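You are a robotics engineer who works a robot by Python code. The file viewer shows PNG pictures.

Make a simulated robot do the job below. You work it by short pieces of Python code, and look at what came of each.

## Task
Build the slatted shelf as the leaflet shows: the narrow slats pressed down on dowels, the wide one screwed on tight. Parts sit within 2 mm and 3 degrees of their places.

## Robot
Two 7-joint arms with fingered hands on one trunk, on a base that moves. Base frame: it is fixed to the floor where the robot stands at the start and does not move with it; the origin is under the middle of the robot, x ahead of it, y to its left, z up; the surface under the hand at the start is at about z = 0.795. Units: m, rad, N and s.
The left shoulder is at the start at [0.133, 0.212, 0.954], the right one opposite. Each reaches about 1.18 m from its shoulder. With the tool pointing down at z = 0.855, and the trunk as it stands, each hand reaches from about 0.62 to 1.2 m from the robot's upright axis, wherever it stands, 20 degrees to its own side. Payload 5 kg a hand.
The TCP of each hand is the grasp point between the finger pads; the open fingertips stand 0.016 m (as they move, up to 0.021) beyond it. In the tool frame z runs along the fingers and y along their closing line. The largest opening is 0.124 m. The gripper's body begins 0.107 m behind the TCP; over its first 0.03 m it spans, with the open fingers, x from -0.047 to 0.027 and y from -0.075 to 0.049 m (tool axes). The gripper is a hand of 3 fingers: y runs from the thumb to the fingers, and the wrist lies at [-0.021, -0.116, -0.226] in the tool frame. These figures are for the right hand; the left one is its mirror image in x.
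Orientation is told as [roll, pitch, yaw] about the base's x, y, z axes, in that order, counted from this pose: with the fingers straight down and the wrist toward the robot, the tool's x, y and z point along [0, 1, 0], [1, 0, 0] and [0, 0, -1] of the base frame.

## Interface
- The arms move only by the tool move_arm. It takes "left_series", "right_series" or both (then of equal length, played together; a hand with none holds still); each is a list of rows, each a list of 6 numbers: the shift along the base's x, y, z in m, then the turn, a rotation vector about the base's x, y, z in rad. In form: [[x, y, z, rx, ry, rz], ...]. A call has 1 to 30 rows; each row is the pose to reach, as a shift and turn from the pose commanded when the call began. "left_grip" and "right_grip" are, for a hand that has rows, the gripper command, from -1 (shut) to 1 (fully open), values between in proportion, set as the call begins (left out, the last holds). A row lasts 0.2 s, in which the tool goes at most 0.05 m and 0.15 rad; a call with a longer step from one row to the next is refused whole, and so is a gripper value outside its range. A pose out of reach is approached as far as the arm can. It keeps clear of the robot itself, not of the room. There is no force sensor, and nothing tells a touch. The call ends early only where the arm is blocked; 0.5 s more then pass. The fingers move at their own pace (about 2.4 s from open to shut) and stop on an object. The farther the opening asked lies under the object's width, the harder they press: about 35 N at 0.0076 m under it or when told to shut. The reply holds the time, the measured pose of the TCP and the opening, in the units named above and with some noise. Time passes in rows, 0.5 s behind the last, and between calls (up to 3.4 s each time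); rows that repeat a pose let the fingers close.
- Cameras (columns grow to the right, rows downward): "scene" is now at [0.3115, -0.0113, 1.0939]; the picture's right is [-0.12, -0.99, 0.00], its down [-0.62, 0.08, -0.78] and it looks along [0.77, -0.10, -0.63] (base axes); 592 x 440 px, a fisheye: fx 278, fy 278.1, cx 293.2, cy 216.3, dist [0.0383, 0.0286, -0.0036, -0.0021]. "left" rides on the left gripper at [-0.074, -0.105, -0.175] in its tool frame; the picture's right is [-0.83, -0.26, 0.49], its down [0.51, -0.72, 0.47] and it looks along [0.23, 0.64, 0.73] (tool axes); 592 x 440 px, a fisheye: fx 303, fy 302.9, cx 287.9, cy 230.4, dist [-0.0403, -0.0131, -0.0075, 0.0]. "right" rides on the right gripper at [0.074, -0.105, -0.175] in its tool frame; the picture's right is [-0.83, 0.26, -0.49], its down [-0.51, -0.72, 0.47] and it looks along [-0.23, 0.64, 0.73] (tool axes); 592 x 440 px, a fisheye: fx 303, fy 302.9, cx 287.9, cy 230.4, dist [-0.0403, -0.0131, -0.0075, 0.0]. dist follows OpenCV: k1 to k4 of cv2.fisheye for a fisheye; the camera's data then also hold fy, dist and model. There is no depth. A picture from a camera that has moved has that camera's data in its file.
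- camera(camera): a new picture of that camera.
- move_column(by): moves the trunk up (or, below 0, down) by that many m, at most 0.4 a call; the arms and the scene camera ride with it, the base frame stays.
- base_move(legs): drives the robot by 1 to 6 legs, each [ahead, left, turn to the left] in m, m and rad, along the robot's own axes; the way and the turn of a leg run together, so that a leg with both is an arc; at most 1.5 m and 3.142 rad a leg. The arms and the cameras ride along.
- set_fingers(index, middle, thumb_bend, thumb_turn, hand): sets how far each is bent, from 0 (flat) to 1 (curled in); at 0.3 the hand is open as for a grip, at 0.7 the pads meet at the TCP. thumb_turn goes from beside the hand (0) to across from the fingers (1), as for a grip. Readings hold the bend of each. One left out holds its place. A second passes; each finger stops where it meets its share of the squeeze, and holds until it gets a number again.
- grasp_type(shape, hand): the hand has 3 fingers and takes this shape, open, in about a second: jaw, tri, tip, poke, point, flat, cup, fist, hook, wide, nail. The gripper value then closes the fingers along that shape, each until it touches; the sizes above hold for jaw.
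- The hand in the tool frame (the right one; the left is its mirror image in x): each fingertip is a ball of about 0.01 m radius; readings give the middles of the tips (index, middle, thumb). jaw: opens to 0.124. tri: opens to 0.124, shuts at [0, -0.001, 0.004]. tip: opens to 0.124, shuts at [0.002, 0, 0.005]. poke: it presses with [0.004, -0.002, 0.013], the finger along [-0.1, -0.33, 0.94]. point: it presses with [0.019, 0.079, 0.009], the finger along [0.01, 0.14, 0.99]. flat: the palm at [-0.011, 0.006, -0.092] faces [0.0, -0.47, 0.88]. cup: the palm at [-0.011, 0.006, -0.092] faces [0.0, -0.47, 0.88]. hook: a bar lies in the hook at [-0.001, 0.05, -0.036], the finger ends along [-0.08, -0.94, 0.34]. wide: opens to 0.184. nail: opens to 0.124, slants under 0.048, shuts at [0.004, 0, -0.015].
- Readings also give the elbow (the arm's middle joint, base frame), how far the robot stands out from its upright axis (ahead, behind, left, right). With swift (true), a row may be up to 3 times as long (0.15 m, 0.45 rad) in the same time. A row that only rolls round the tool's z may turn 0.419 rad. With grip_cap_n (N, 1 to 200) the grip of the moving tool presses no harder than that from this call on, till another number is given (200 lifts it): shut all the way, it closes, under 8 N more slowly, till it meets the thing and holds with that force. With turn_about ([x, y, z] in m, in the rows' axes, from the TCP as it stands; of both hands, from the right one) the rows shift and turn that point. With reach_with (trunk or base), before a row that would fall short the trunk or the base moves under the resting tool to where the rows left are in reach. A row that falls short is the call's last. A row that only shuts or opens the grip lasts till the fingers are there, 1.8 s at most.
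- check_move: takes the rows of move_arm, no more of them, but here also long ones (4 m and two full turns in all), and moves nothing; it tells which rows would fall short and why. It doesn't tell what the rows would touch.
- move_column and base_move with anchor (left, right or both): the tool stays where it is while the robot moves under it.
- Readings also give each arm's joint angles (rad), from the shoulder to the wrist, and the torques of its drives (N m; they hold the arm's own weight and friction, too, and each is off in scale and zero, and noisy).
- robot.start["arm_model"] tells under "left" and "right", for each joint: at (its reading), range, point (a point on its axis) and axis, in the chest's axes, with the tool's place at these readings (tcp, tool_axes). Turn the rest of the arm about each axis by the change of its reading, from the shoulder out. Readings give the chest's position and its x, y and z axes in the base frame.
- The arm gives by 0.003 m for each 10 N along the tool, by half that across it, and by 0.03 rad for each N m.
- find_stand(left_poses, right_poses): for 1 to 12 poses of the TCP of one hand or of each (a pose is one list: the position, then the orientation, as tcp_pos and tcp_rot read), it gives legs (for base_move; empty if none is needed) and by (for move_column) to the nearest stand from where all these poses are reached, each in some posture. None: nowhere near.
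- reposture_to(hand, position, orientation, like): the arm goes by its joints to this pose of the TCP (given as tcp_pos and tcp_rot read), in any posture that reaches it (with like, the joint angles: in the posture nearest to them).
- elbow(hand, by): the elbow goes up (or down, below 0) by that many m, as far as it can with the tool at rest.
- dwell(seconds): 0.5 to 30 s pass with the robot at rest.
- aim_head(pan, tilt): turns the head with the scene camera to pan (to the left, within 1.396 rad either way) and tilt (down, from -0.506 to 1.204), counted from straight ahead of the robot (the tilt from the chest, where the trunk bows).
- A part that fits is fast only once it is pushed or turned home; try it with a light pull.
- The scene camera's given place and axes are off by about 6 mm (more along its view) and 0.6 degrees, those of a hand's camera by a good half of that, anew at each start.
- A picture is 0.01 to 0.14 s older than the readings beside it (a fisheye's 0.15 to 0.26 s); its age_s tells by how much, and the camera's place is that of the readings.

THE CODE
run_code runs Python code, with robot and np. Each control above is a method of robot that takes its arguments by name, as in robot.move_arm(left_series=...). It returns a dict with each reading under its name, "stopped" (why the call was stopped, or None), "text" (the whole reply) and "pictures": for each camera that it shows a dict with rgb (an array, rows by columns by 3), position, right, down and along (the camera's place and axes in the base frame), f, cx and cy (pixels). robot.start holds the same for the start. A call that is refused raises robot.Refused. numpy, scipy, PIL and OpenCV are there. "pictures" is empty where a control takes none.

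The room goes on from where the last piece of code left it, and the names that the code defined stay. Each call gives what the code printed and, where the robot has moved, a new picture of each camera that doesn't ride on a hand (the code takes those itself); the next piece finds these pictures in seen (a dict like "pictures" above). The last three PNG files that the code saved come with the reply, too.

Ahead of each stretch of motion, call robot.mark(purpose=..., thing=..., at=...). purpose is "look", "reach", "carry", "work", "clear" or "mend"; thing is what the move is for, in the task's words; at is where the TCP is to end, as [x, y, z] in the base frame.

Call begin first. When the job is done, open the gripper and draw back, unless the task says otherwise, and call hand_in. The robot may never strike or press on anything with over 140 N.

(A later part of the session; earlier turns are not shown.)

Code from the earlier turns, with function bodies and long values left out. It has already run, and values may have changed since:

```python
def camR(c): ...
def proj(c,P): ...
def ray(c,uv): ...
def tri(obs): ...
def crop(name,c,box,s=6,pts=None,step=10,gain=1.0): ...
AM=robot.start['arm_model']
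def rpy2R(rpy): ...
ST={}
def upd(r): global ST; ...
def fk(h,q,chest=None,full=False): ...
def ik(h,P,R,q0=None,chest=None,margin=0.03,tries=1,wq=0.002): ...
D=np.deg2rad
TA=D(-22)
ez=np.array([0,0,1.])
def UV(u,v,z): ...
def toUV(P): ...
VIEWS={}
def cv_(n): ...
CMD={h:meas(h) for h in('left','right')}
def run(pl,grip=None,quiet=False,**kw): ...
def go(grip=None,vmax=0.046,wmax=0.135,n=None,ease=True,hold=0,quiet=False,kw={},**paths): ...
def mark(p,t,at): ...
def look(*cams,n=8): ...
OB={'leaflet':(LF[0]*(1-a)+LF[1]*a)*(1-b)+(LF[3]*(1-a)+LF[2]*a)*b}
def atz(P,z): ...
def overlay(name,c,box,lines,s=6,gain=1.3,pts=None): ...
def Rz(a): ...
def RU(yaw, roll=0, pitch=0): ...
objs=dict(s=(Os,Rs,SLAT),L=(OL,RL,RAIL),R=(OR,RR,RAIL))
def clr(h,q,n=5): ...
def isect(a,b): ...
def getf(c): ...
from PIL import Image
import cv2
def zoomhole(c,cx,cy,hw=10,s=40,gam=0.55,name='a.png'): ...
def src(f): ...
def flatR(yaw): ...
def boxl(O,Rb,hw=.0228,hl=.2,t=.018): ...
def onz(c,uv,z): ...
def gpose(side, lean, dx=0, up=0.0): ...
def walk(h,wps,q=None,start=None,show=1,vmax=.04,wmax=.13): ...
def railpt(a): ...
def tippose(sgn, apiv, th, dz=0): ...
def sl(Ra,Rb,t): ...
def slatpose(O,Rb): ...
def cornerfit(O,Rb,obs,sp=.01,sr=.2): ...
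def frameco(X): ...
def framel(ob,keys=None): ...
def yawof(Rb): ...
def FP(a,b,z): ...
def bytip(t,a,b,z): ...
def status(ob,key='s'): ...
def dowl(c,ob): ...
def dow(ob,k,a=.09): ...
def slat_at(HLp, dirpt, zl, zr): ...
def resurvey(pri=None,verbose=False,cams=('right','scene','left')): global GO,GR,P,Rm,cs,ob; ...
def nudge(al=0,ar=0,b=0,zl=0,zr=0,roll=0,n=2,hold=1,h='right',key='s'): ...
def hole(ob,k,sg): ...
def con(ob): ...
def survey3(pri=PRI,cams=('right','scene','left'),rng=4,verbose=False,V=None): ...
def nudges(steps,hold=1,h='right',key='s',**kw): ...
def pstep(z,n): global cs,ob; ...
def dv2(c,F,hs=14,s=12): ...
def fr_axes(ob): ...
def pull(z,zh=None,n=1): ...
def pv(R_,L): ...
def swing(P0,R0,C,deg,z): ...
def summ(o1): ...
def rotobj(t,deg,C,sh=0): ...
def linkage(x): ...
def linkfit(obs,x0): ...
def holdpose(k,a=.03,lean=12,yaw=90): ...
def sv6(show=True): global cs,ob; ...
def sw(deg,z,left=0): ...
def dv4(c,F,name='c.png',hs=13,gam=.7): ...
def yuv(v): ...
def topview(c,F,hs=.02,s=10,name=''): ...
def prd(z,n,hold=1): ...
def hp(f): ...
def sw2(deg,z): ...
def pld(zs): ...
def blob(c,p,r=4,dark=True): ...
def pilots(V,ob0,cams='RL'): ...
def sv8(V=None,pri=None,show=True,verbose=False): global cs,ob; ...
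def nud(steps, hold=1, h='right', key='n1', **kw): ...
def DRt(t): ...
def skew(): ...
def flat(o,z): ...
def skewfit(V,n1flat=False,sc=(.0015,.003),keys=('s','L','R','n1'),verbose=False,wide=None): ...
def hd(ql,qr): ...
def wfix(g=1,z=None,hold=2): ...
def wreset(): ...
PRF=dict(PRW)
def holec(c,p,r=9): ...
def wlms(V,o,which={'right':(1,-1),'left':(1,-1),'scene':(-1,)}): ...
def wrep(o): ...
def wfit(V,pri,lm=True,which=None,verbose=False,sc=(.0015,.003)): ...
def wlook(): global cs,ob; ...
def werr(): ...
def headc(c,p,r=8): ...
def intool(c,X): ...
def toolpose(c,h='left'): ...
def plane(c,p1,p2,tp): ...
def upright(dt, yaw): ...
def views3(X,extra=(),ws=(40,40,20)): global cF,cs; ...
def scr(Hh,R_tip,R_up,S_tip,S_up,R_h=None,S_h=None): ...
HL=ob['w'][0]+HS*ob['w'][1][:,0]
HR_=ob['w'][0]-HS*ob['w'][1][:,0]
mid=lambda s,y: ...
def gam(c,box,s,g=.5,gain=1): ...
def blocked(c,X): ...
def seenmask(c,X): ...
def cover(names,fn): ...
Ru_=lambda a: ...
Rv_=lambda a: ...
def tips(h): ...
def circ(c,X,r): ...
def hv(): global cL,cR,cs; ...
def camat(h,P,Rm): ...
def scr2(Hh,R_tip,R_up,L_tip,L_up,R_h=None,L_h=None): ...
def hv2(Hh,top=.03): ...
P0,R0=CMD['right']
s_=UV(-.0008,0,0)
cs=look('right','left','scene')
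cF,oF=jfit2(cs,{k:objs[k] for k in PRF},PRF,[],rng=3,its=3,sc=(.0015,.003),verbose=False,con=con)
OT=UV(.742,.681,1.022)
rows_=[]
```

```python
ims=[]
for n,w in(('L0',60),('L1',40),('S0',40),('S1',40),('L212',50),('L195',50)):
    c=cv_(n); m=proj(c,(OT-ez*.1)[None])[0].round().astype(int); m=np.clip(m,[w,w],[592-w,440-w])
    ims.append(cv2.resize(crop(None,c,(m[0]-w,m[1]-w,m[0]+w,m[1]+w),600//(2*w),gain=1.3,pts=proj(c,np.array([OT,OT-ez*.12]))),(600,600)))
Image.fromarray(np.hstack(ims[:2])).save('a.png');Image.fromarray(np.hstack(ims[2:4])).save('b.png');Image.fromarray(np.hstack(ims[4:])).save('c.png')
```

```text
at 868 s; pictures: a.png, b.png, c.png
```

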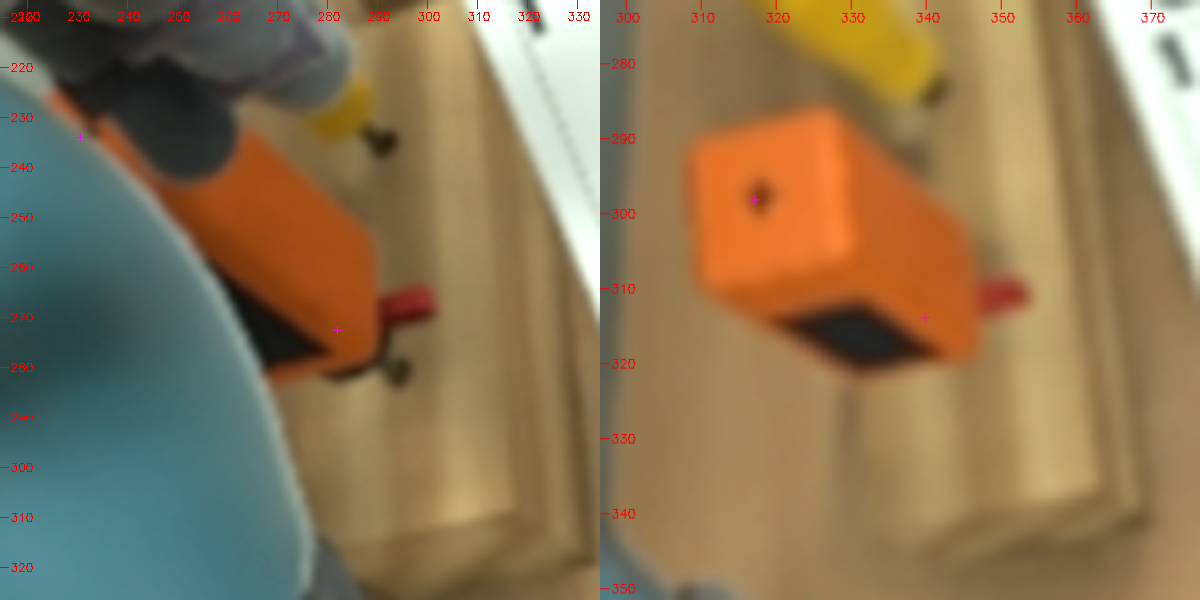

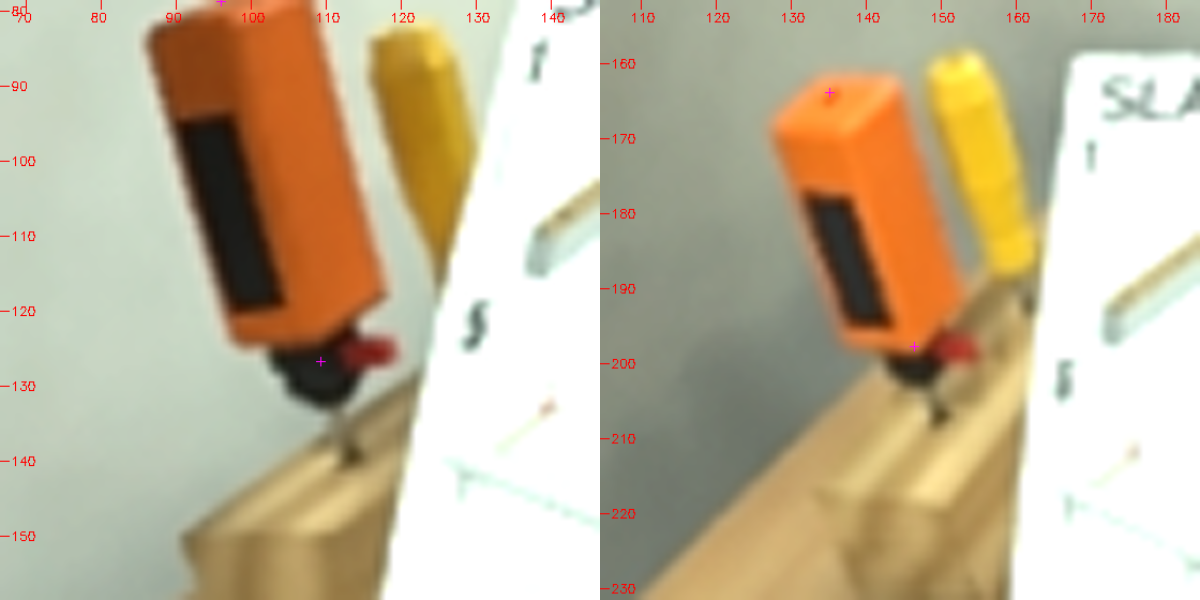

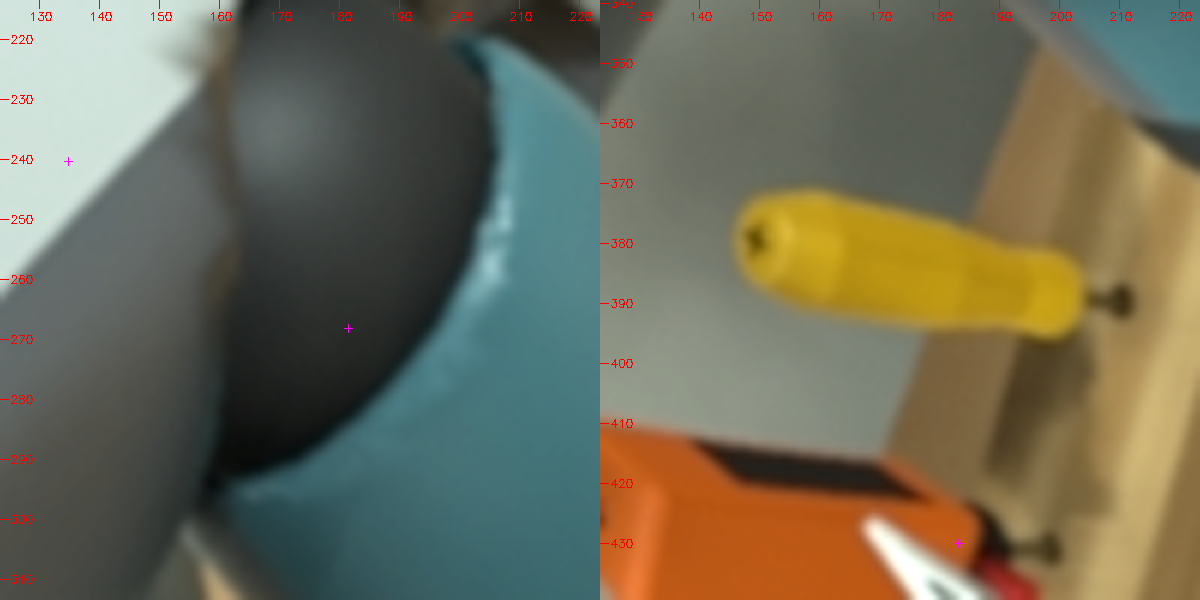

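```python
Hb,r=tri([(cv_(n),np.array(p)) for n,p in(('L0',(293.8,281)),('S0',(113.2,139.5)),('S1',(149.7,206.8)),('L213',(277.3,92.8)),('L85',(131.2,367)),('L195',(197.3,431)))]); print('hole',toUV(Hb),r)
Tp,r=tri([(cv_(n),np.array(p)) for n,p in(('L1',(317.8,297.7)),('S1',(135.2,164.5)),('L195',(123.5,426)),('L213',(214,12.5)))]); print('top',toUV(Tp),r)
Hy,r=tri([(cv_(n),np.array(p)) for n,p in(('L0',(291,235)),('L213',(317.3,99.8)),('L195',(210,389.8)),('L1',(341,283.5)))]); print('yellow hole',toUV(Hy),r)
Ty,r=tri([(cv_(n),np.array(p)) for n,p in(('L213',(263,15.5)),('L195',(149.3,379.6)),('L189',(115.5,405.5)))]); print('yellow top',toUV(Ty),r)
def dlines(O,Rd,a=.0215,b=.0215,zb=.112,tip=None):
    # O: middle of the driver's top; Rd: columns x (pad normal), y, z (up)
    T=lambda x,y,z:O+Rd@np.array([x,y,z]); L=[]
    cs_=[(a,b),(a,-b),(-a,-b),(-a,b),(a,b)]
    for z in(0,-zb): L.append(np.array([T(x,y,z) for x,y in cs_]))
    for x,y in cs_[:4]: L.append(np.array([T(x,y,-zb*t) for t in np.linspace(0,1,6)]))
    L.append(np.array([T(0,0,-zb),T(0,0,-(tip or .16))])); return L
def dview(O,Rd,names,**k):
    ims=[]
    for n,w in names:
        c=cv_(n) if isinstance(n,str) else n; m=proj(c,(O-Rd[:,2]*.07)[None])[0].round().astype(int); m=np.clip(m,[w,w],[592-w,440-w])
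        ims.append(cv2.resize(overlay(None,c,(m[0]-w,m[1]-w,m[0]+w,m[1]+w),dlines(O,Rd,**k),s=max(1,720//(2*w))),(720,720)))
    for i,nm in zip(range(0,len(ims),2),'abc'): Image.fromarray(np.hstack(ims[i:i+2])).save(nm+'.png')
dview(Tp,Rz(TA),[('L213',60),('L1',30),('S0',40),('L0',45)])
```

```text
hole [0.7417 0.6814 0.8672] [array([-0.6,  0. ]), array([-0.1,  0.1]), array([-0.3, -0.1]), array([-1.2, -0.7]), array([1.3, 0.8]), array([ 0.7, -0.5])]
top [0.7417 0.6807 1.0192] [array([0.1, 1. ]), array([0.2, 0.3]), array([ 0.3, -1.3]), array([-1.3, -0.8])]
yellow hole [0.8259 0.692  0.866 ] [array([0.2, 0.3]), array([-0.5, -0.3]), array([ 0.2, -0.5]), array([-0.1,  0.1])]
yellow top [0.8227 0.6957 0.9902] [array([ 0.3, -0. ]), array([ 0.1, -0.3]), array([-0.3,  0.8])]
at 868 s; pictures: a.png, b.png
```

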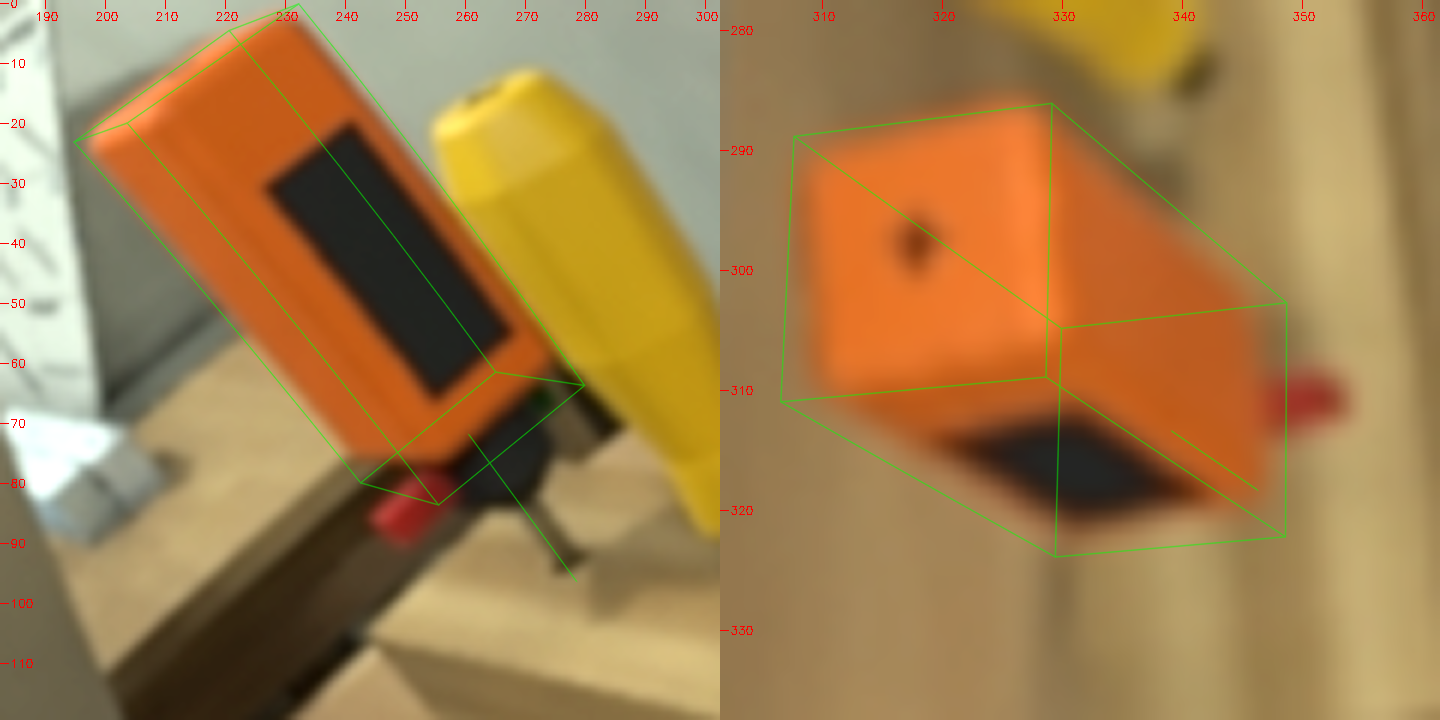

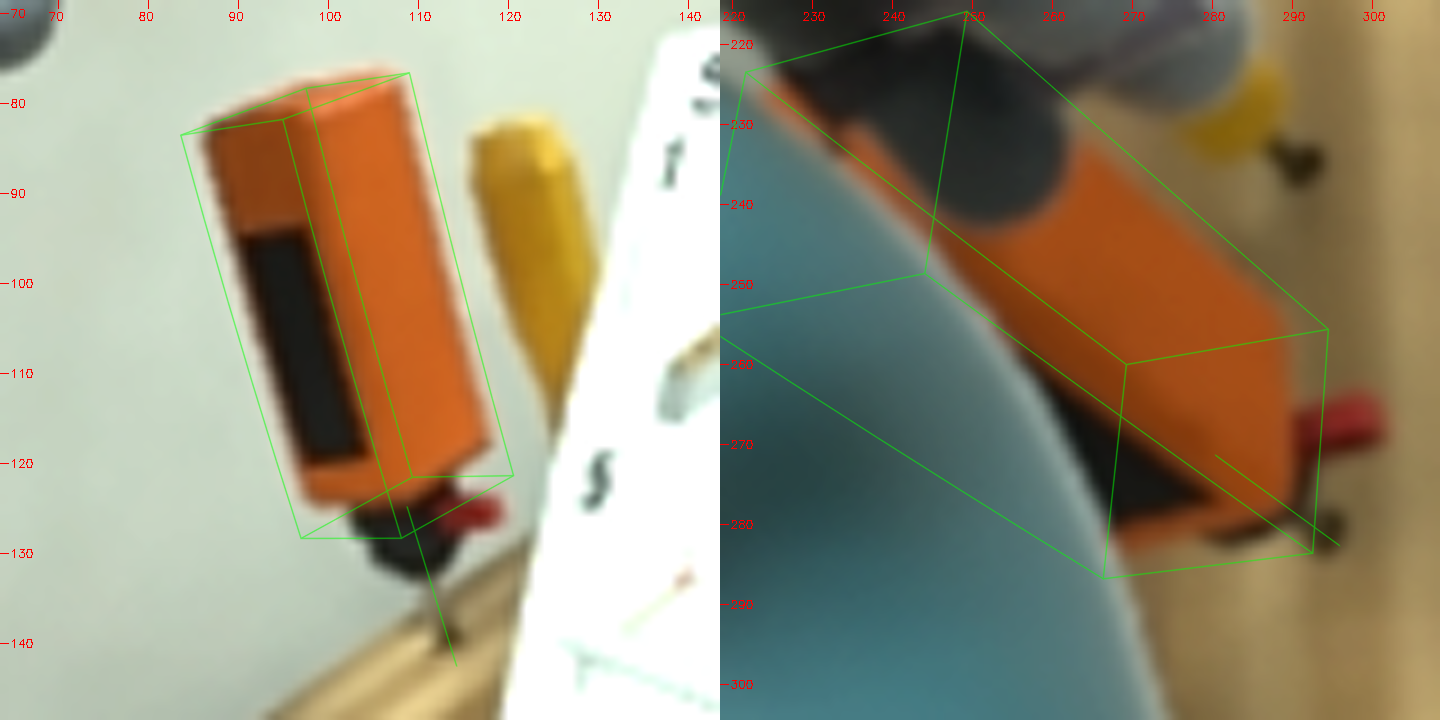

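```python
Od=UV(.7417,.681,1.0205); Rd=Rz(TA+D(7.5))
dview(Od,Rd,[('L213',60),('L1',30),('S0',40),('L0',45)],a=.02,b=.02,zb=.106)
def onplane(c,uv,X,n):
    r=ray(c,np.array(uv,float)); o=np.array(c['position']); return o+r*((X-o)@n)/(r@n)
c=cv_('L213')
for p in[(227,30.7),(241,20),(267.8,54.5),(255.2,66.2)]: print(np.round((onplane(c,p,Od+Rd[:,0]*.02,Rd[:,0])-Od)@Rd*1e3,1))
for p in[(244.5,86),(250,90.5),(253.5,78),(258.5,82),(273,66),(268,83)]: print('mid',np.round((onplane(c,p,Od,Rd[:,0])-Od)@Rd*1e3,1))
```

```text
[ 20.  -11.1 -31.6]
[ 20.   12.7 -31.5]
[ 20.   13.6 -93.1]
[ 20.  -10.8 -93.9]
mid [  -0.   -31.3 -112.4]
mid [   0.   -29.2 -123. ]
mid [  -0.   -14.1 -112.9]
mid [  -0.   -11.9 -122.5]
mid [   0.    20.3 -119.3]
mid [  -0.    -1.4 -133.8]
at 868 s; pictures: a.png, b.png
```

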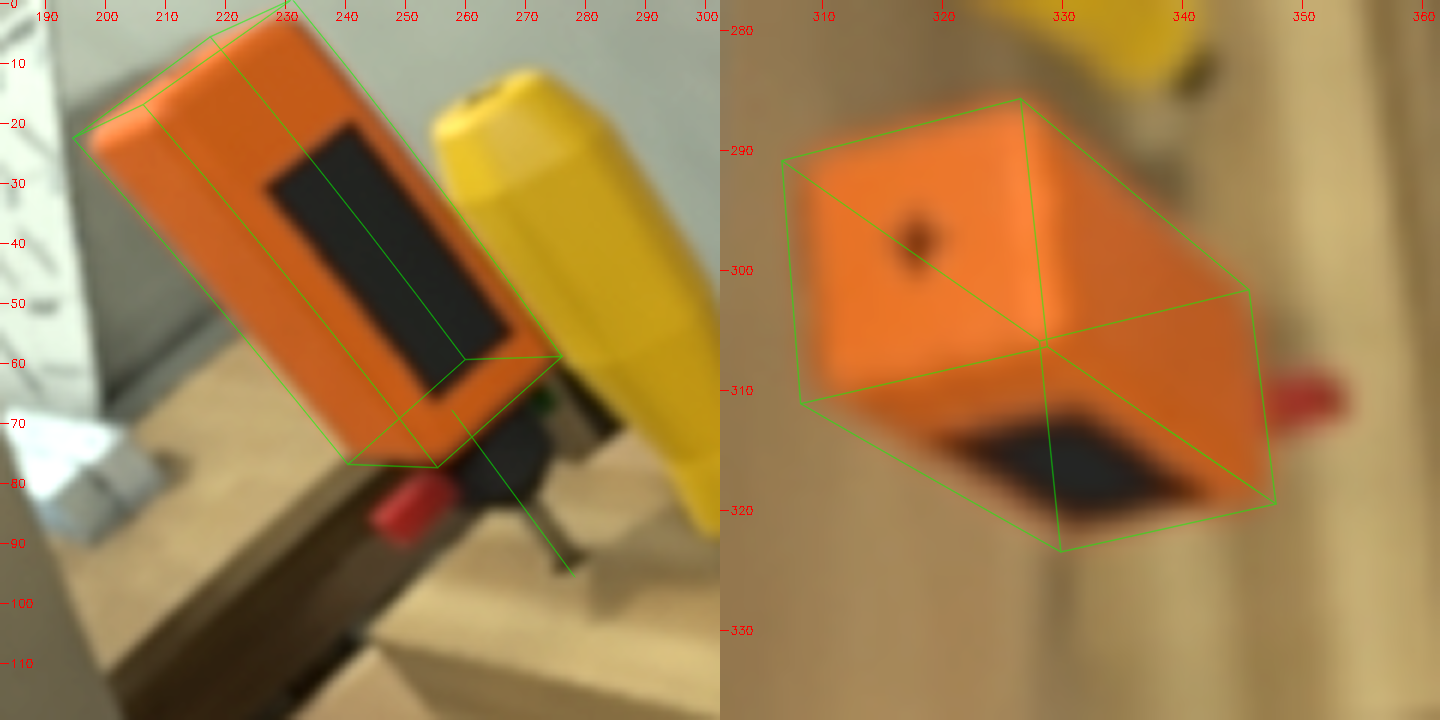

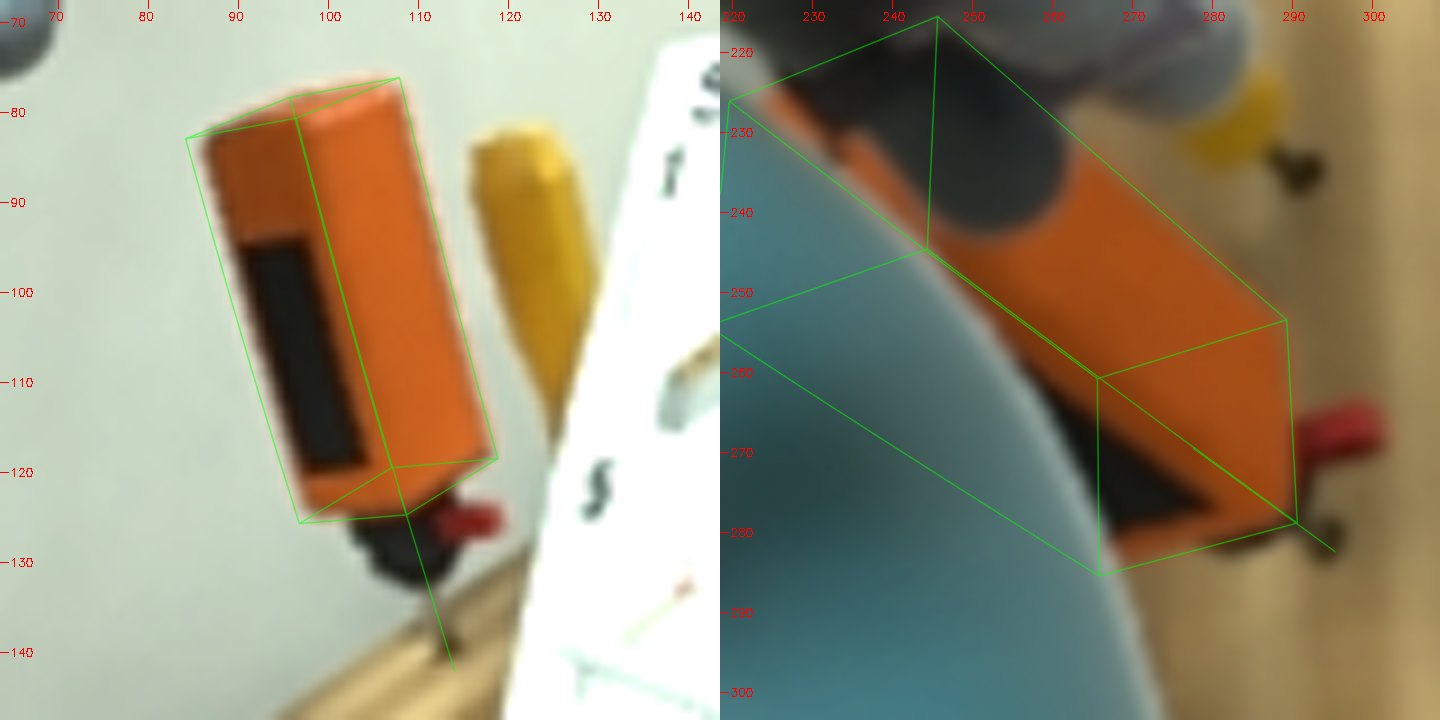

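```python
for n,v in VIEWS.items():
    st=v.get('st')
    if st is None: continue
    for h in('left','right'):
        if st.get(h+'_shape')=='jaw' and .036<st[h+'_width']<.065:
            P=np.array(st[h+'_tcp_pos']); Rm=rpy2R(st[h+'_tcp_rot']); o=(np.array(v['position'])-P)@Rm; p=proj(v,P[None])[0]
            q=(P-np.array(v['position']))@camR(v)
            if n[0]!=h[0].upper() and q[2]>0.3*np.linalg.norm(q) and 30<p[0]<560 and 30<p[1]<410 and abs(o[0])>.55*np.linalg.norm(o): print(n,h,st[h+'_width'],np.round(o,2),np.round(p),np.round(st[h+'_fingertips'],3).tolist())
```

```text
S3 right 0.0594 [ 0.31  0.12 -0.44] [301. 164.] [[0.008, 0.038, 0.005], [-0.015, 0.04, 0.006], [-0.001, -0.04, 0.003]]
S6 right 0.0594 [ 0.43 -0.06 -0.51] [247. 152.] [[0.008, 0.039, 0.005], [-0.016, 0.039, 0.005], [0.0, -0.041, 0.003]]
S7 right 0.0596 [ 0.52  0.51 -0.45] [423.  83.] [[0.007, 0.039, 0.005], [-0.016, 0.04, 0.005], [0.0, -0.041, 0.003]]
S8 right 0.0596 [ 0.52  0.51 -0.45] [424.  82.] [[0.007, 0.039, 0.005], [-0.016, 0.04, 0.005], [0.0, -0.041, 0.003]]
S10 right 0.0596 [ 0.52  0.51 -0.45] [424.  82.] [[0.007, 0.039, 0.005], [-0.016, 0.04, 0.005], [0.0, -0.041, 0.003]]
S12 right 0.0596 [ 0.52  0.51 -0.45] [423.  83.] [[0.007, 0.039, 0.005], [-0.016, 0.04, 0.005], [0.0, -0.041, 0.003]]
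S13 right 0.0596 [ 0.52  0.51 -0.45] [423.  83.] [[0.007, 0.039, 0.005], [-0.016, 0.04, 0.005], [0.0, -0.041, 0.003]]
S14 left 0.0448 [-0.44 -0.28 -0.49] [373. 135.] [[-0.008, 0.032, 0.005], [0.016, 0.032, 0.005], [0.0, -0.034, 0.004]]
S14 right 0.0596 [ 0.52  0.51 -0.45] [423.  83.] [[0.007, 0.039, 0.005], [-0.016, 0.04, 0.005], [0.0, -0.041, 0.003]]
S15 right 0.0596 [ 0.52  0.51 -0.45] [424.  82.] [[0.007, 0.039, 0.005], [-0.016, 0.04, 0.005], [0.0, -0.041, 0.003]]
S28 right 0.0596 [ 0.52  0.51 -0.45] [422.  83.] [[0.007, 0.039, 0.005], [-0.016, 0.04, 0.005], [0.0, -0.041, 0.003]]
L28 right 0.0596 [ 0.32  0.16 -0.16] [347.  48.] [[0.007, 0.039, 0.005], [-0.016, 0.04, 0.005], [0.0, -0.041, 0.003]]
S29 right 0.0596 [ 0.52  0.51 -0.45] [422.  83.] [[0.007, 0.039, 0.005], [-0.016, 0.04, 0.005], [0.0, -0.041, 0.003]]
L29 right 0.0596 [ 0.32  0.16 -0.14] [342.  39.] [[0.007, 0.039, 0.005], [-0.016, 0.04, 0.005], [0.0, -0.041, 0.003]]
S30 right 0.0596 [ 0.52  0.51 -0.45] [422.  83.] [[0.007, 0.039, 0.005], [-0.016, 0.04, 0.005], [0.0, -0.041, 0.003]]
L30 right 0.0596 [ 0.32  0.16 -0.14] [340.  34.] [[0.007, 0.039, 0.005], [-0.016, 0.04, 0.005], [0.0, -0.041, 0.003]]
S32 right 0.0596 [ 0.52  0.51 -0.45] [422.  83.] [[0.007, 0.039, 0.005], [-0.016, 0.04, 0.005], [0.0, -0.041, 0.003]]
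L32 right 0.0596 [ 0.32  0.16 -0.13] [338.  31.] [[0.007, 0.039, 0.005], [-0.016, 0.04, 0.005], [0.0, -0.041, 0.003]]
S33 right 0.0596 [ 0.52  0.51 -0.45] [422.  83.] [[0.007, 0.039, 0.005], [-0.016, 0.04, 0.005], [0.0, -0.041, 0.003]]
L33 right 0.0596 [ 0.32  0.16 -0.15] [343.  43.] [[0.007, 0.039, 0.005], [-0.016, 0.04, 0.005], [0.0, -0.041, 0.003]]
S34 right 0.0596 [ 0.52  0.51 -0.45] [422.  83.] [[0.007, 0.039, 0.005], [-0.016, 0.04, 0.005], [0.0, -0.041, 0.003]]
L34 right 0.0596 [ 0.32  0.16 -0.14] [342.  34.] [[0.007, 0.039, 0.005], [-0.016, 0.04, 0.005], [0.0, -0.041, 0.003]]
S35 right 0.0596 [ 0.52  0.51 -0.45] [422.  83.] [[0.007, 0.039, 0.005], [-0.016, 0.04, 0.005], [0.0, -0.041, 0.003]]
L35 right 0.0596 [ 0.32  0.16 -0.14] [341.  35.] [[0.007, 0.039, 0.005], [-0.016, 0.04, 0.005], [0.0, -0.041, 0.003]]
S36 right 0.0596 [ 0.52  0.51 -0.45] [423.  82.] [[0.007, 0.039, 0.005], [-0.016, 0.04, 0.005], [0.0, -0.041, 0.003]]
L36 right 0.0596 [ 0.32  0.17 -0.19] [364.  64.] [[0.007, 0.039, 0.005], [-0.016, 0.04, 0.005], [0.0, -0.041, 0.003]]
S39 right 0.0596 [ 0.52  0.51 -0.45] [423.  82.] [[0.007, 0.039, 0.005], [-0.016, 0.04, 0.005], [0.0, -0.041, 0.003]]
S43 right 0.0596 [ 0.51  0.15 -0.44] [313.  97.] [[0.007, 0.039, 0.005], [-0.016, 0.04, 0.005], [0.0, -0.041, 0.003]]
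S44 right 0.0596 [ 0.51  0.15 -0.44] [313.  97.] [[0.007, 0.039, 0.005], [-0.016, 0.04, 0.005], [0.0, -0.041, 0.003]]
L44 right 0.0596 [ 0.28  0.12 -0.15] [355.  59.] [[0.007, 0.039, 0.005], [-0.016, 0.04, 0.005], [0.0, -0.041, 0.003]]
S45 right 0.0596 [ 0.51  0.15 -0.43] [313.  96.] [[0.007, 0.039, 0.005], [-0.016, 0.04, 0.005], [0.0, -0.041, 0.003]]
L45 right 0.0596 [ 0.28  0.12 -0.13] [344.  44.] [[0.007, 0.039, 0.005], [-0.016, 0.04, 0.005], [0.0, -0.041, 0.003]]
S46 right 0.0596 [ 0.51  0.15 -0.44] [313.  97.] [[0.007, 0.039, 0.005], [-0.016, 0.04, 0.005], [0.0, -0.041, 0.003]]
L46 right 0.0596 [ 0.28  0.13 -0.19] [373.  80.] [[0.007, 0.039, 0.005], [-0.016, 0.04, 0.005], [0.0, -0.041, 0.003]]
S47 right 0.0476 [ 0.42  0.28 -0.45] [376. 120.] [[0.008, 0.034, 0.005], [-0.016, 0.035, 0.006], [0.0, -0.035, 0.004]]
S50 right 0.0485 [ 0.43  0.26 -0.5 ] [372. 135.] [[0.008, 0.034, 0.005], [-0.016, 0.035, 0.005], [-0.0, -0.037, 0.005]]
S114 right 0.0487 [ 0.4   0.33 -0.49] [207.  92.] [[0.008, 0.035, 0.005], [-0.016, 0.035, 0.005], [0.0, -0.036, 0.004]]
L120 right 0.0398 [-0.5   0.16 -0.52] [413. 327.] [[0.008, 0.031, 0.005], [-0.015, 0.031, 0.005], [-0.001, -0.028, 0.003]]
L121 right 0.0384 [-0.51  0.22 -0.51] [406. 299.] [[0.009, 0.031, 0.005], [-0.015, 0.031, 0.005], [-0.001, -0.028, 0.003]]
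L122 right 0.0384 [-0.51  0.22 -0.51] [405. 299.] [[0.009, 0.031, 0.005], [-0.015, 0.031, 0.005], [-0.001, -0.028, 0.003]]
L123 right 0.0384 [-0.5   0.21 -0.51] [405. 300.] [[0.009, 0.031, 0.005], [-0.015, 0.031, 0.005], [-0.001, -0.028, 0.003]]
L124 right 0.0384 [-0.5   0.21 -0.52] [404. 302.] [[0.009, 0.031, 0.005], [-0.015, 0.031, 0.005], [-0.001, -0.028, 0.003]]
L125 right 0.0384 [-0.5   0.21 -0.52] [404. 301.] [[0.008, 0.031, 0.005], [-0.015, 0.031, 0.005], [-0.001, -0.028, 0.003]]
L126 right 0.0384 [-0.49  0.21 -0.52] [402. 302.] [[0.009, 0.031, 0.005], [-0.015, 0.031, 0.005], [0.002, -0.027, 0.004]]
L127 right 0.0384 [-0.5   0.21 -0.52] [402. 302.] [[0.009, 0.031, 0.005], [-0.015, 0.031, 0.005], [0.0, -0.028, 0.003]]
L128 right 0.0384 [-0.5   0.21 -0.52] [402. 302.] [[0.009, 0.03, 0.004], [-0.015, 0.031, 0.005], [0.0, -0.028, 0.003]]
S142 left 0.0581 [ 0.41 -0.32 -0.48] [364. 120.] [[-0.008, 0.039, 0.005], [0.015, 0.038, 0.005], [0.001, -0.04, 0.003]]
R143 left 0.0578 [-0.16  0.08 -0.22] [148. 208.] [[-0.008, 0.039, 0.005], [0.015, 0.038, 0.005], [-0.0, -0.04, 0.004]]
S143 left 0.0578 [ 0.38 -0.32 -0.45] [356. 114.] [[-0.008, 0.039, 0.005], [0.015, 0.038, 0.005], [-0.0, -0.04, 0.004]]
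R144 left 0.0578 [-0.43 -0.13 -0.14] [373.  97.] [[-0.008, 0.039, 0.005], [0.015, 0.038, 0.005], [-0.0, -0.04, 0.004]]
R145 left 0.0578 [-0.44  0.07 -0.14] [371.  97.] [[-0.008, 0.039, 0.005], [0.015, 0.038, 0.005], [-0.0, -0.04, 0.004]]
R146 left 0.0578 [-0.44  0.07 -0.13] [376.  93.] [[-0.008, 0.039, 0.005], [0.015, 0.038, 0.005], [-0.0, -0.04, 0.004]]
R147 left 0.0578 [-0.44  0.07 -0.12] [377.  88.] [[-0.008, 0.039, 0.005], [0.015, 0.038, 0.005], [-0.0, -0.04, 0.004]]
R148 left 0.0578 [-0.44  0.07 -0.13] [376.  92.] [[-0.008, 0.039, 0.005], [0.015, 0.038, 0.005], [-0.0, -0.04, 0.004]]
R149 left 0.0578 [-0.42  0.05 -0.13] [359.  83.] [[-0.008, 0.039, 0.005], [0.015, 0.038, 0.005], [-0.0, -0.04, 0.004]]
R150 left 0.0578 [-0.12  0.05 -0.17] [163. 225.] [[-0.008, 0.039, 0.005], [0.015, 0.038, 0.005], [-0.0, -0.04, 0.004]]
R152 left 0.0623 [-0.23  0.12 -0.19] [412. 346.] [[-0.01, 0.041, 0.005], [0.016, 0.041, 0.005], [0.0, -0.042, 0.004]]
at 868 s; pictures: none, as the robot has not moved
```

```python
def sideov(nm,n,h,dep,w=70):
    c=cv_(n); st=c['st']; P=np.array(st[h+'_tcp_pos']); Rm=rpy2R(st[h+'_tcp_rot']); T=lambda L:P+np.array(L)@Rm.T
    z0=-dep; L=[T([[0,-.02,z0+.106],[0,-.02,z0],[0,.02,z0],[0,.02,z0+.106]])]
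    y=.082; zt=z0+.030; L.append(T([[0,y-.016,zt+.06],[0,y-.016,zt+.018],[0,y-.011,zt],[0,y+.011,zt],[0,y+.016,zt+.018],[0,y+.016,zt+.06]]))
    m=proj(c,T([[0,0,-.03]]))[0].round().astype(int); m=np.clip(m,[w,w],[592-w,440-w]); overlay(nm,c,(m[0]-w,m[1]-w,m[0]+w,m[1]+w),L,s=900//(2*w),gain=1.5,pts=T(st[h+'_fingertips']))
sideov('a.png','R146','left',.058,80); sideov('b.png','R152','left',.058,95)
```

```text
at 868 s; pictures: a.png, b.png
```

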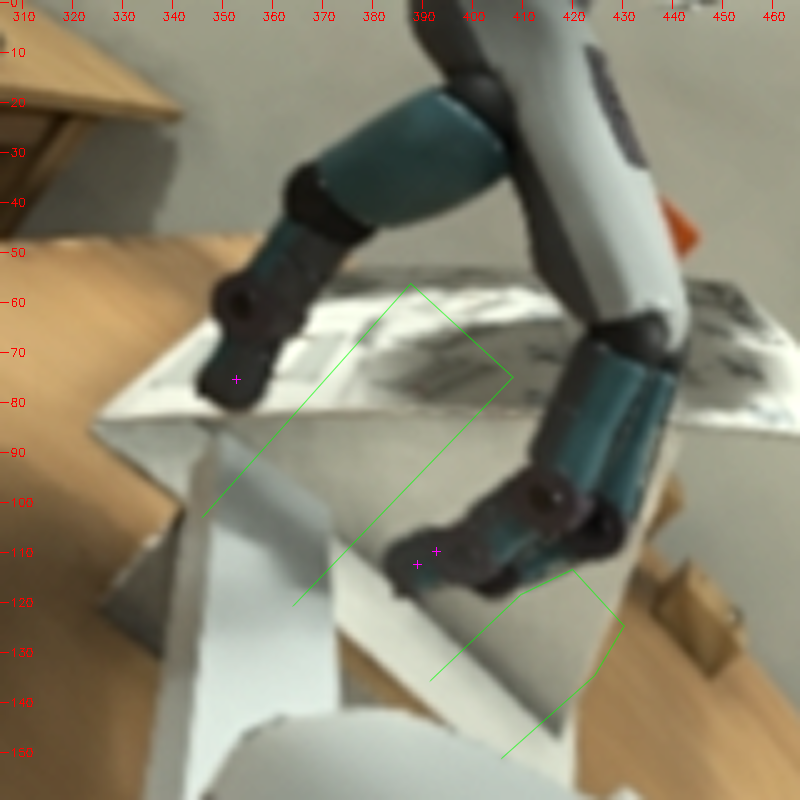

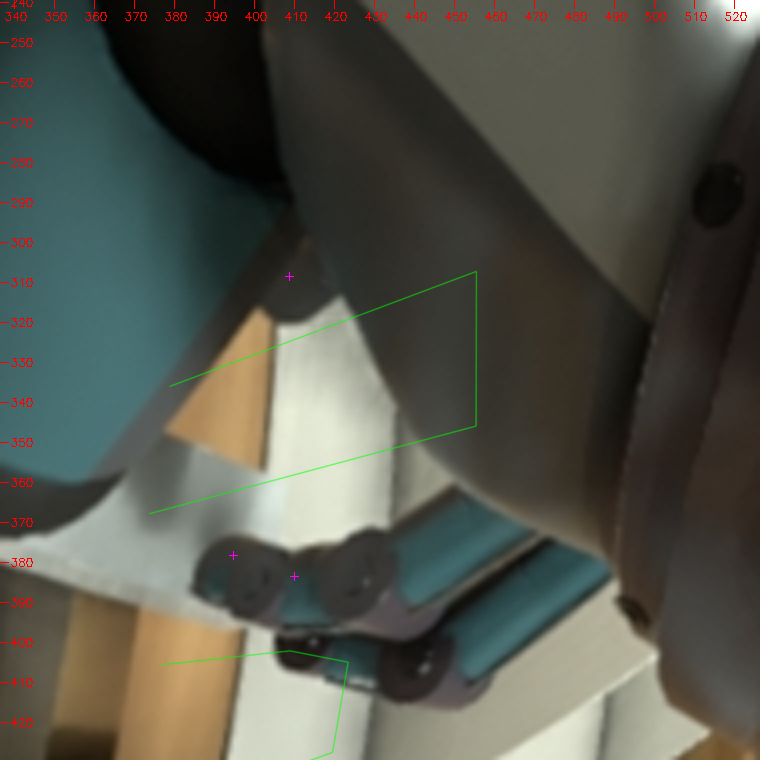

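```python
print(np.round(toUV(OB['leaflet'][[0,-1]]),3),len(OB['leaflet']), np.round(toUV(OB['leaflet']).min(0),3),np.round(toUV(OB['leaflet']).max(0),3)); print(ST['chest position'],ST['trunk travel left (down, up)'],AM['left']['range'])
RDg=RU(7.5); DEP=.048; Pgd=Od-ez*DEP-RDg[:,0]*.003; print(toUV(Pgd))
wps=[(UV(.93,-.03,.99),RU(-15,-15,6)),(UV(.86,.18,1.075),RU(-8)),(UV(.775,.52,1.09),RU(3)),(Pgd+ez*.10,RDg),(Pgd,RDg)]
qd,p=walk('left',wps,show=2)
print('back');
for z in(1.10,1.15,1.2,1.25):
    q,e=ik('left',atz(Pgd,z),RDg,qd); print(z,np.round(q,2),e)
for nm,H in(('L',HL),('R',HR_)):
    for y in(-10,-25,-40,-55):
        q,e=ik('left',H+ez*.17,RU(y),qd); print(nm,y,np.round(q,2),'%.1f'%(e*1e3),clr('left',q,2),np.round(toUV(fk('left',q,full=True)[2][3]),2))
```

```text
[[0.802 0.611 1.014]
 [0.913 0.196 0.8  ]] 1399 [0.591 0.158 0.797] [0.913 0.611 1.014]
[0.2425, -0.096, 1.2182] [-0.405, 0.159] [[-1.15192, 2.96706], [-0.40143, 2.56563], [-2.56563, 2.56563], [0.03491, 2.51327], [-2.86234, 2.86234], [-2.00713, 2.00713], [-3.00197, 3.00197]]
[0.7421 0.678  0.9725]
0 [ 0.959 -0.09   0.932] [ 2.19  0.36 -1.84  1.6   1.52 -0.73  0.94] dq 0.12 e 0.0 105 fore/le el [0.69 0.41 1.25]
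2 [ 0.933 -0.038  0.984] [ 2.32  0.46 -1.87  1.79  1.4  -0.82  1.12] dq 0.09 e 0.0 166 hand/le el [0.66 0.45 1.3 ]
4 [0.909 0.026 1.023] [ 2.42  0.58 -1.89  1.92  1.35 -0.91  1.18] dq 0.06 e 0.0 139 thumb/le el [0.62 0.49 1.34]
6 [0.887 0.094 1.054] [ 2.51  0.7  -1.91  2.03  1.32 -0.99  1.17] dq 0.06 e 0.0 84 thumb/le el [0.57 0.54 1.36]
8 [0.864 0.167 1.074] [ 2.58  0.83 -1.94  2.13  1.28 -1.06  1.14] dq 0.07 e 0.0 42 fing/le el [0.52 0.58 1.36]
10 [0.842 0.242 1.08 ] [ 2.62  0.99 -1.97  2.18  1.28 -1.09  1.06] dq 0.08 e 0.0 37 fing/le el [0.46 0.63 1.34]
12 [0.822 0.318 1.085] [ 2.66  1.16 -1.98  2.19  1.31 -1.11  0.93] dq 0.08 e 0.0 41 fing/le el [0.39 0.66 1.32]
14 [0.804 0.394 1.088] [ 2.68  1.31 -1.99  2.17  1.34 -1.14  0.79] dq 0.07 e 0.0 44 fing/le el [0.33 0.68 1.28]
16 [0.786 0.471 1.09 ] [ 2.71  1.44 -1.99  2.13  1.37 -1.17  0.64] dq 0.08 e 0.0 46 fing/le el [0.28 0.69 1.25]
18 [0.769 0.548 1.09 ] [ 2.72  1.55 -1.98  2.05  1.4  -1.19  0.48] dq 0.08 e 0.0 46 fing/le el [0.24 0.69 1.22]
20 [0.753 0.624 1.085] [ 2.73  1.62 -1.97  1.95  1.44 -1.2   0.32] dq 0.08 e 0.0 44 fing/le el [0.21 0.69 1.2 ]
22 [0.742 0.678 1.051] [ 2.71  1.67 -1.99  1.87  1.42 -1.14  0.24] dq 0.05 e 0.0 4 fing/or el [0.19 0.69 1.19]
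24 [0.742 0.678 0.972] [ 2.64  1.69 -2.09  1.89  1.36 -0.99  0.26] dq 0.08 e 0.0 -17 fing/or el [0.18 0.69 1.18]
back
1.1 [ 2.76  1.64 -1.95  1.85  1.46 -1.23  0.24] 5.354109691013375e-06
1.15 [ 2.81  1.61 -1.91  1.82  1.5  -1.32  0.23] 7.186718159141404e-06
1.2 [ 2.86  1.56 -1.87  1.77  1.53 -1.4   0.22] 8.980809834695733e-06
1.25 [ 2.91  1.51 -1.85  1.72  1.56 -1.47  0.21] 1.083027463023785e-05
L -10 [ 2.42  0.67 -1.84  2.25  1.09 -1.21  1.42] 0.0 ['104 fing/leaflet', '117 thumb/leaflet'] [0.59 0.53 1.33]
L -25 [ 2.43  0.73 -1.85  2.23  1.16 -1.02  1.11] 0.0 ['110 thumb/leaflet', '113 fing/leaflet'] [0.58 0.55 1.33]
L -40 [ 2.44  0.76 -1.88  2.19  1.32 -0.86  0.75] 0.0 ['103 thumb/leaflet', '121 fing/leaflet'] [0.57 0.56 1.33]
L -55 [ 2.43  0.77 -1.88  2.12  1.56 -0.77  0.31] 0.0 ['97 thumb/leaflet', '127 fing/leaflet'] [0.56 0.56 1.32]
R -10 [ 2.39 -0.   -1.79  1.7   1.19 -1.23  1.53] 0.0 ['295 fore/leaflet', '295 elb/leaflet'] [0.71 0.23 1.35]
R -25 [ 2.37  0.05 -1.78  1.71  1.2  -1.08  1.27] 0.0 ['275 fore/leaflet', '284 elb/leaflet'] [0.71 0.26 1.34]
R -40 [ 2.36  0.09 -1.78  1.7   1.3  -0.92  0.96] 0.0 ['259 fore/leaflet', '278 elb/leaflet'] [0.71 0.28 1.33]
R -55 [ 2.34  0.12 -1.77  1.65  1.48 -0.81  0.57] 0.0 ['245 fore/leaflet', '269 fore2/leaflet'] [0.71 0.29 1.32]
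at 868 s; pictures: none, as the robot has not moved
```

```python
mark('reach','electric screwdriver',Pgd)
r=upd(robot.grasp_type(shape='jaw',hand='left')); print(r['stopped'],ST['left_width'])
wps=[(UV(.93,-.03,.995),RU(-15,-15,6)),(UV(.86,.18,1.08),RU(-8)),(UV(.775,.52,1.095),RU(3)),(Pgd+ez*.10+UV(.002,-.015,0),RDg),(Pgd+ez*.08,RDg)]
go(left=wps,grip={'left':2*.053/.124-1},hold=2,kw=dict(grip_cap_n=200))
cL=cv_(look('left')); crop('a.png',cL,(0,0,592,440),2,step=50,gain=1.2)
overlay('b.png',cL,(200,200,400,400),dlines(Od,Rd,a=.02,b=.02,zb=.106),s=5,pts=np.array([Hb,Hy,Ty,Od]));
```

```text
None 0.1145
left t 873.5 uv [0.7435 0.6807 1.051 ] rpy [ -0.06  -0.17 -14.55] err mm [ 1.5  2.7 -1.5] mrad [-0.6 -3.1 -0.9] w 0.0517 
   q [ 2.492  1.663 -1.792  1.869  1.442 -1.122  0.241] elbow uv [0.1891 0.6899 1.196 ] tq [ 21.42 -20.39  28.09  -0.31  -0.05   1.34   0.31]
['L230']
at 874 s; pictures: scene, a.png, b.png
```

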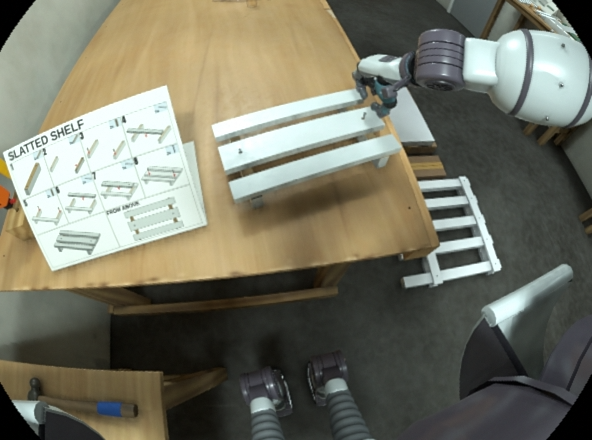

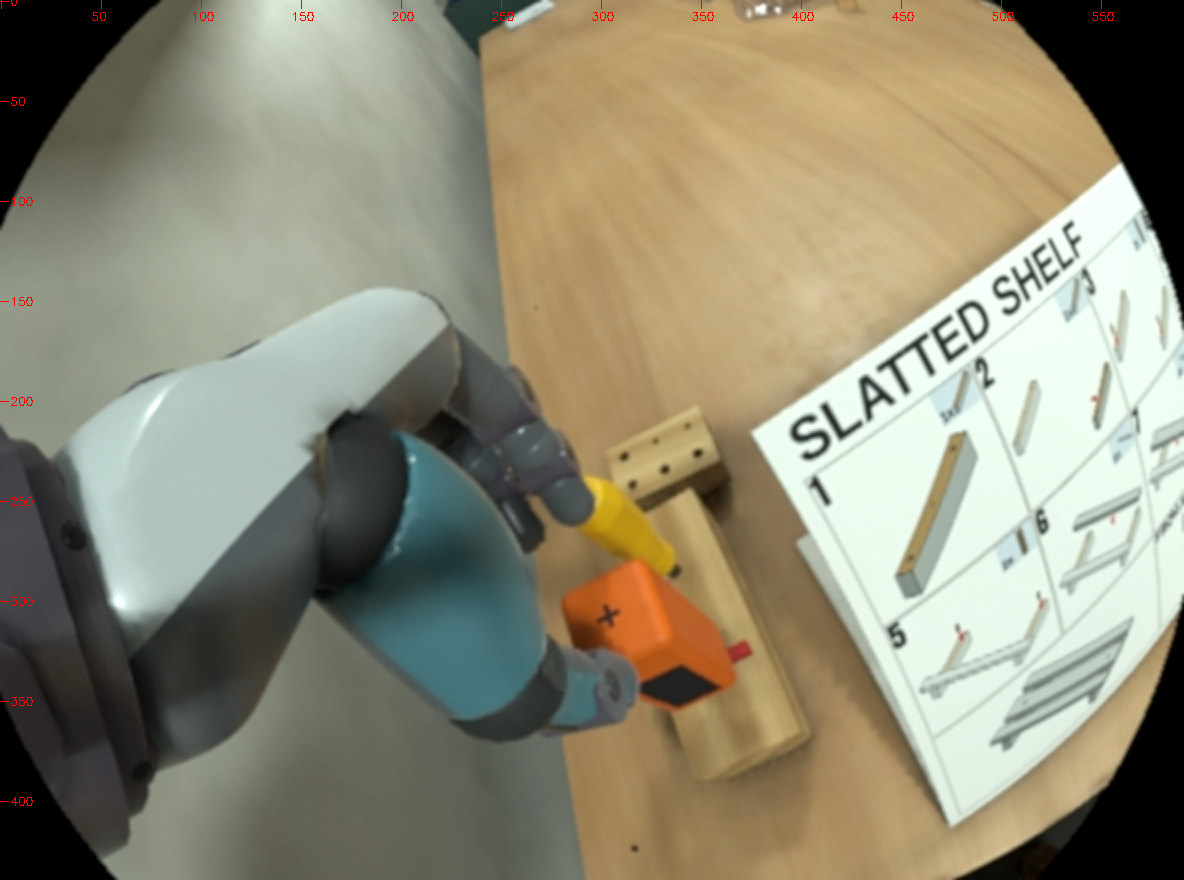

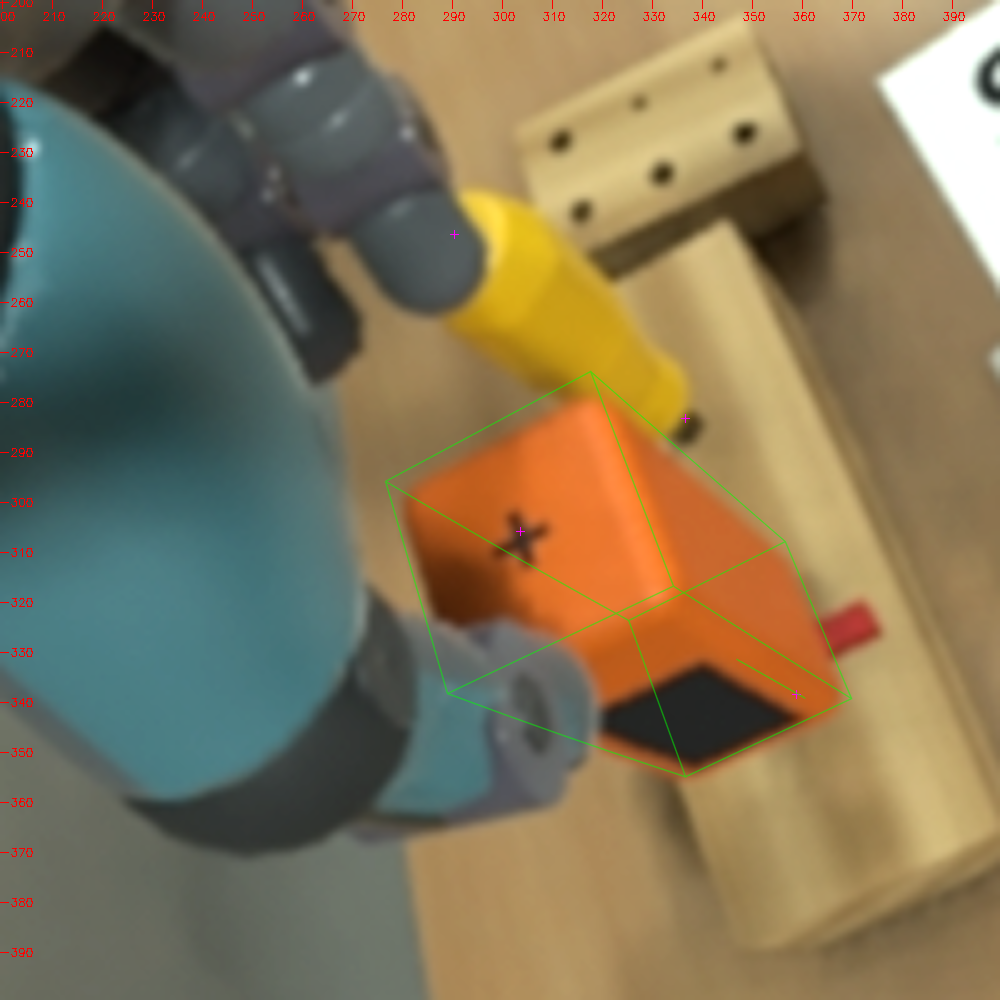

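```python
X=onz(cL,(303.7,307.3),1.0205); print(toUV(X),toUV(onz(cL,(337,285),.867)))
Od=X; Pgd=Od-ez*DEP-RDg[:,0]*.003
go(left=[(Pgd+ez*.055,RDg),(Pgd,RDg)],vmax=.025,hold=2)
cL=cv_(look('left'))
overlay('b.png',cL,(200,200,400,400),dlines(Od,Rd,a=.02,b=.02,zb=.106),s=5,pts=np.array([Hb,Hy,Ty,Od]));
```

```text
[0.7405 0.6812 1.0205] [0.8226 0.6919 0.867 ]
left t 875.0 uv [0.7392 0.6784 0.9715] rpy [ -0.06  -0.29 -14.55] err mm [-1.7  0.2 -1. ] mrad [-0.3 -5.1 -0.9] w 0.0517 
   q [ 2.37   1.684 -1.848  1.89   1.379 -0.955  0.271] elbow uv [0.1793 0.686  1.1911] tq [ 20.24 -15.71  27.61  -0.13  -0.12   1.47   0.38]
['L231']
at 875 s; pictures: scene, b.png
```

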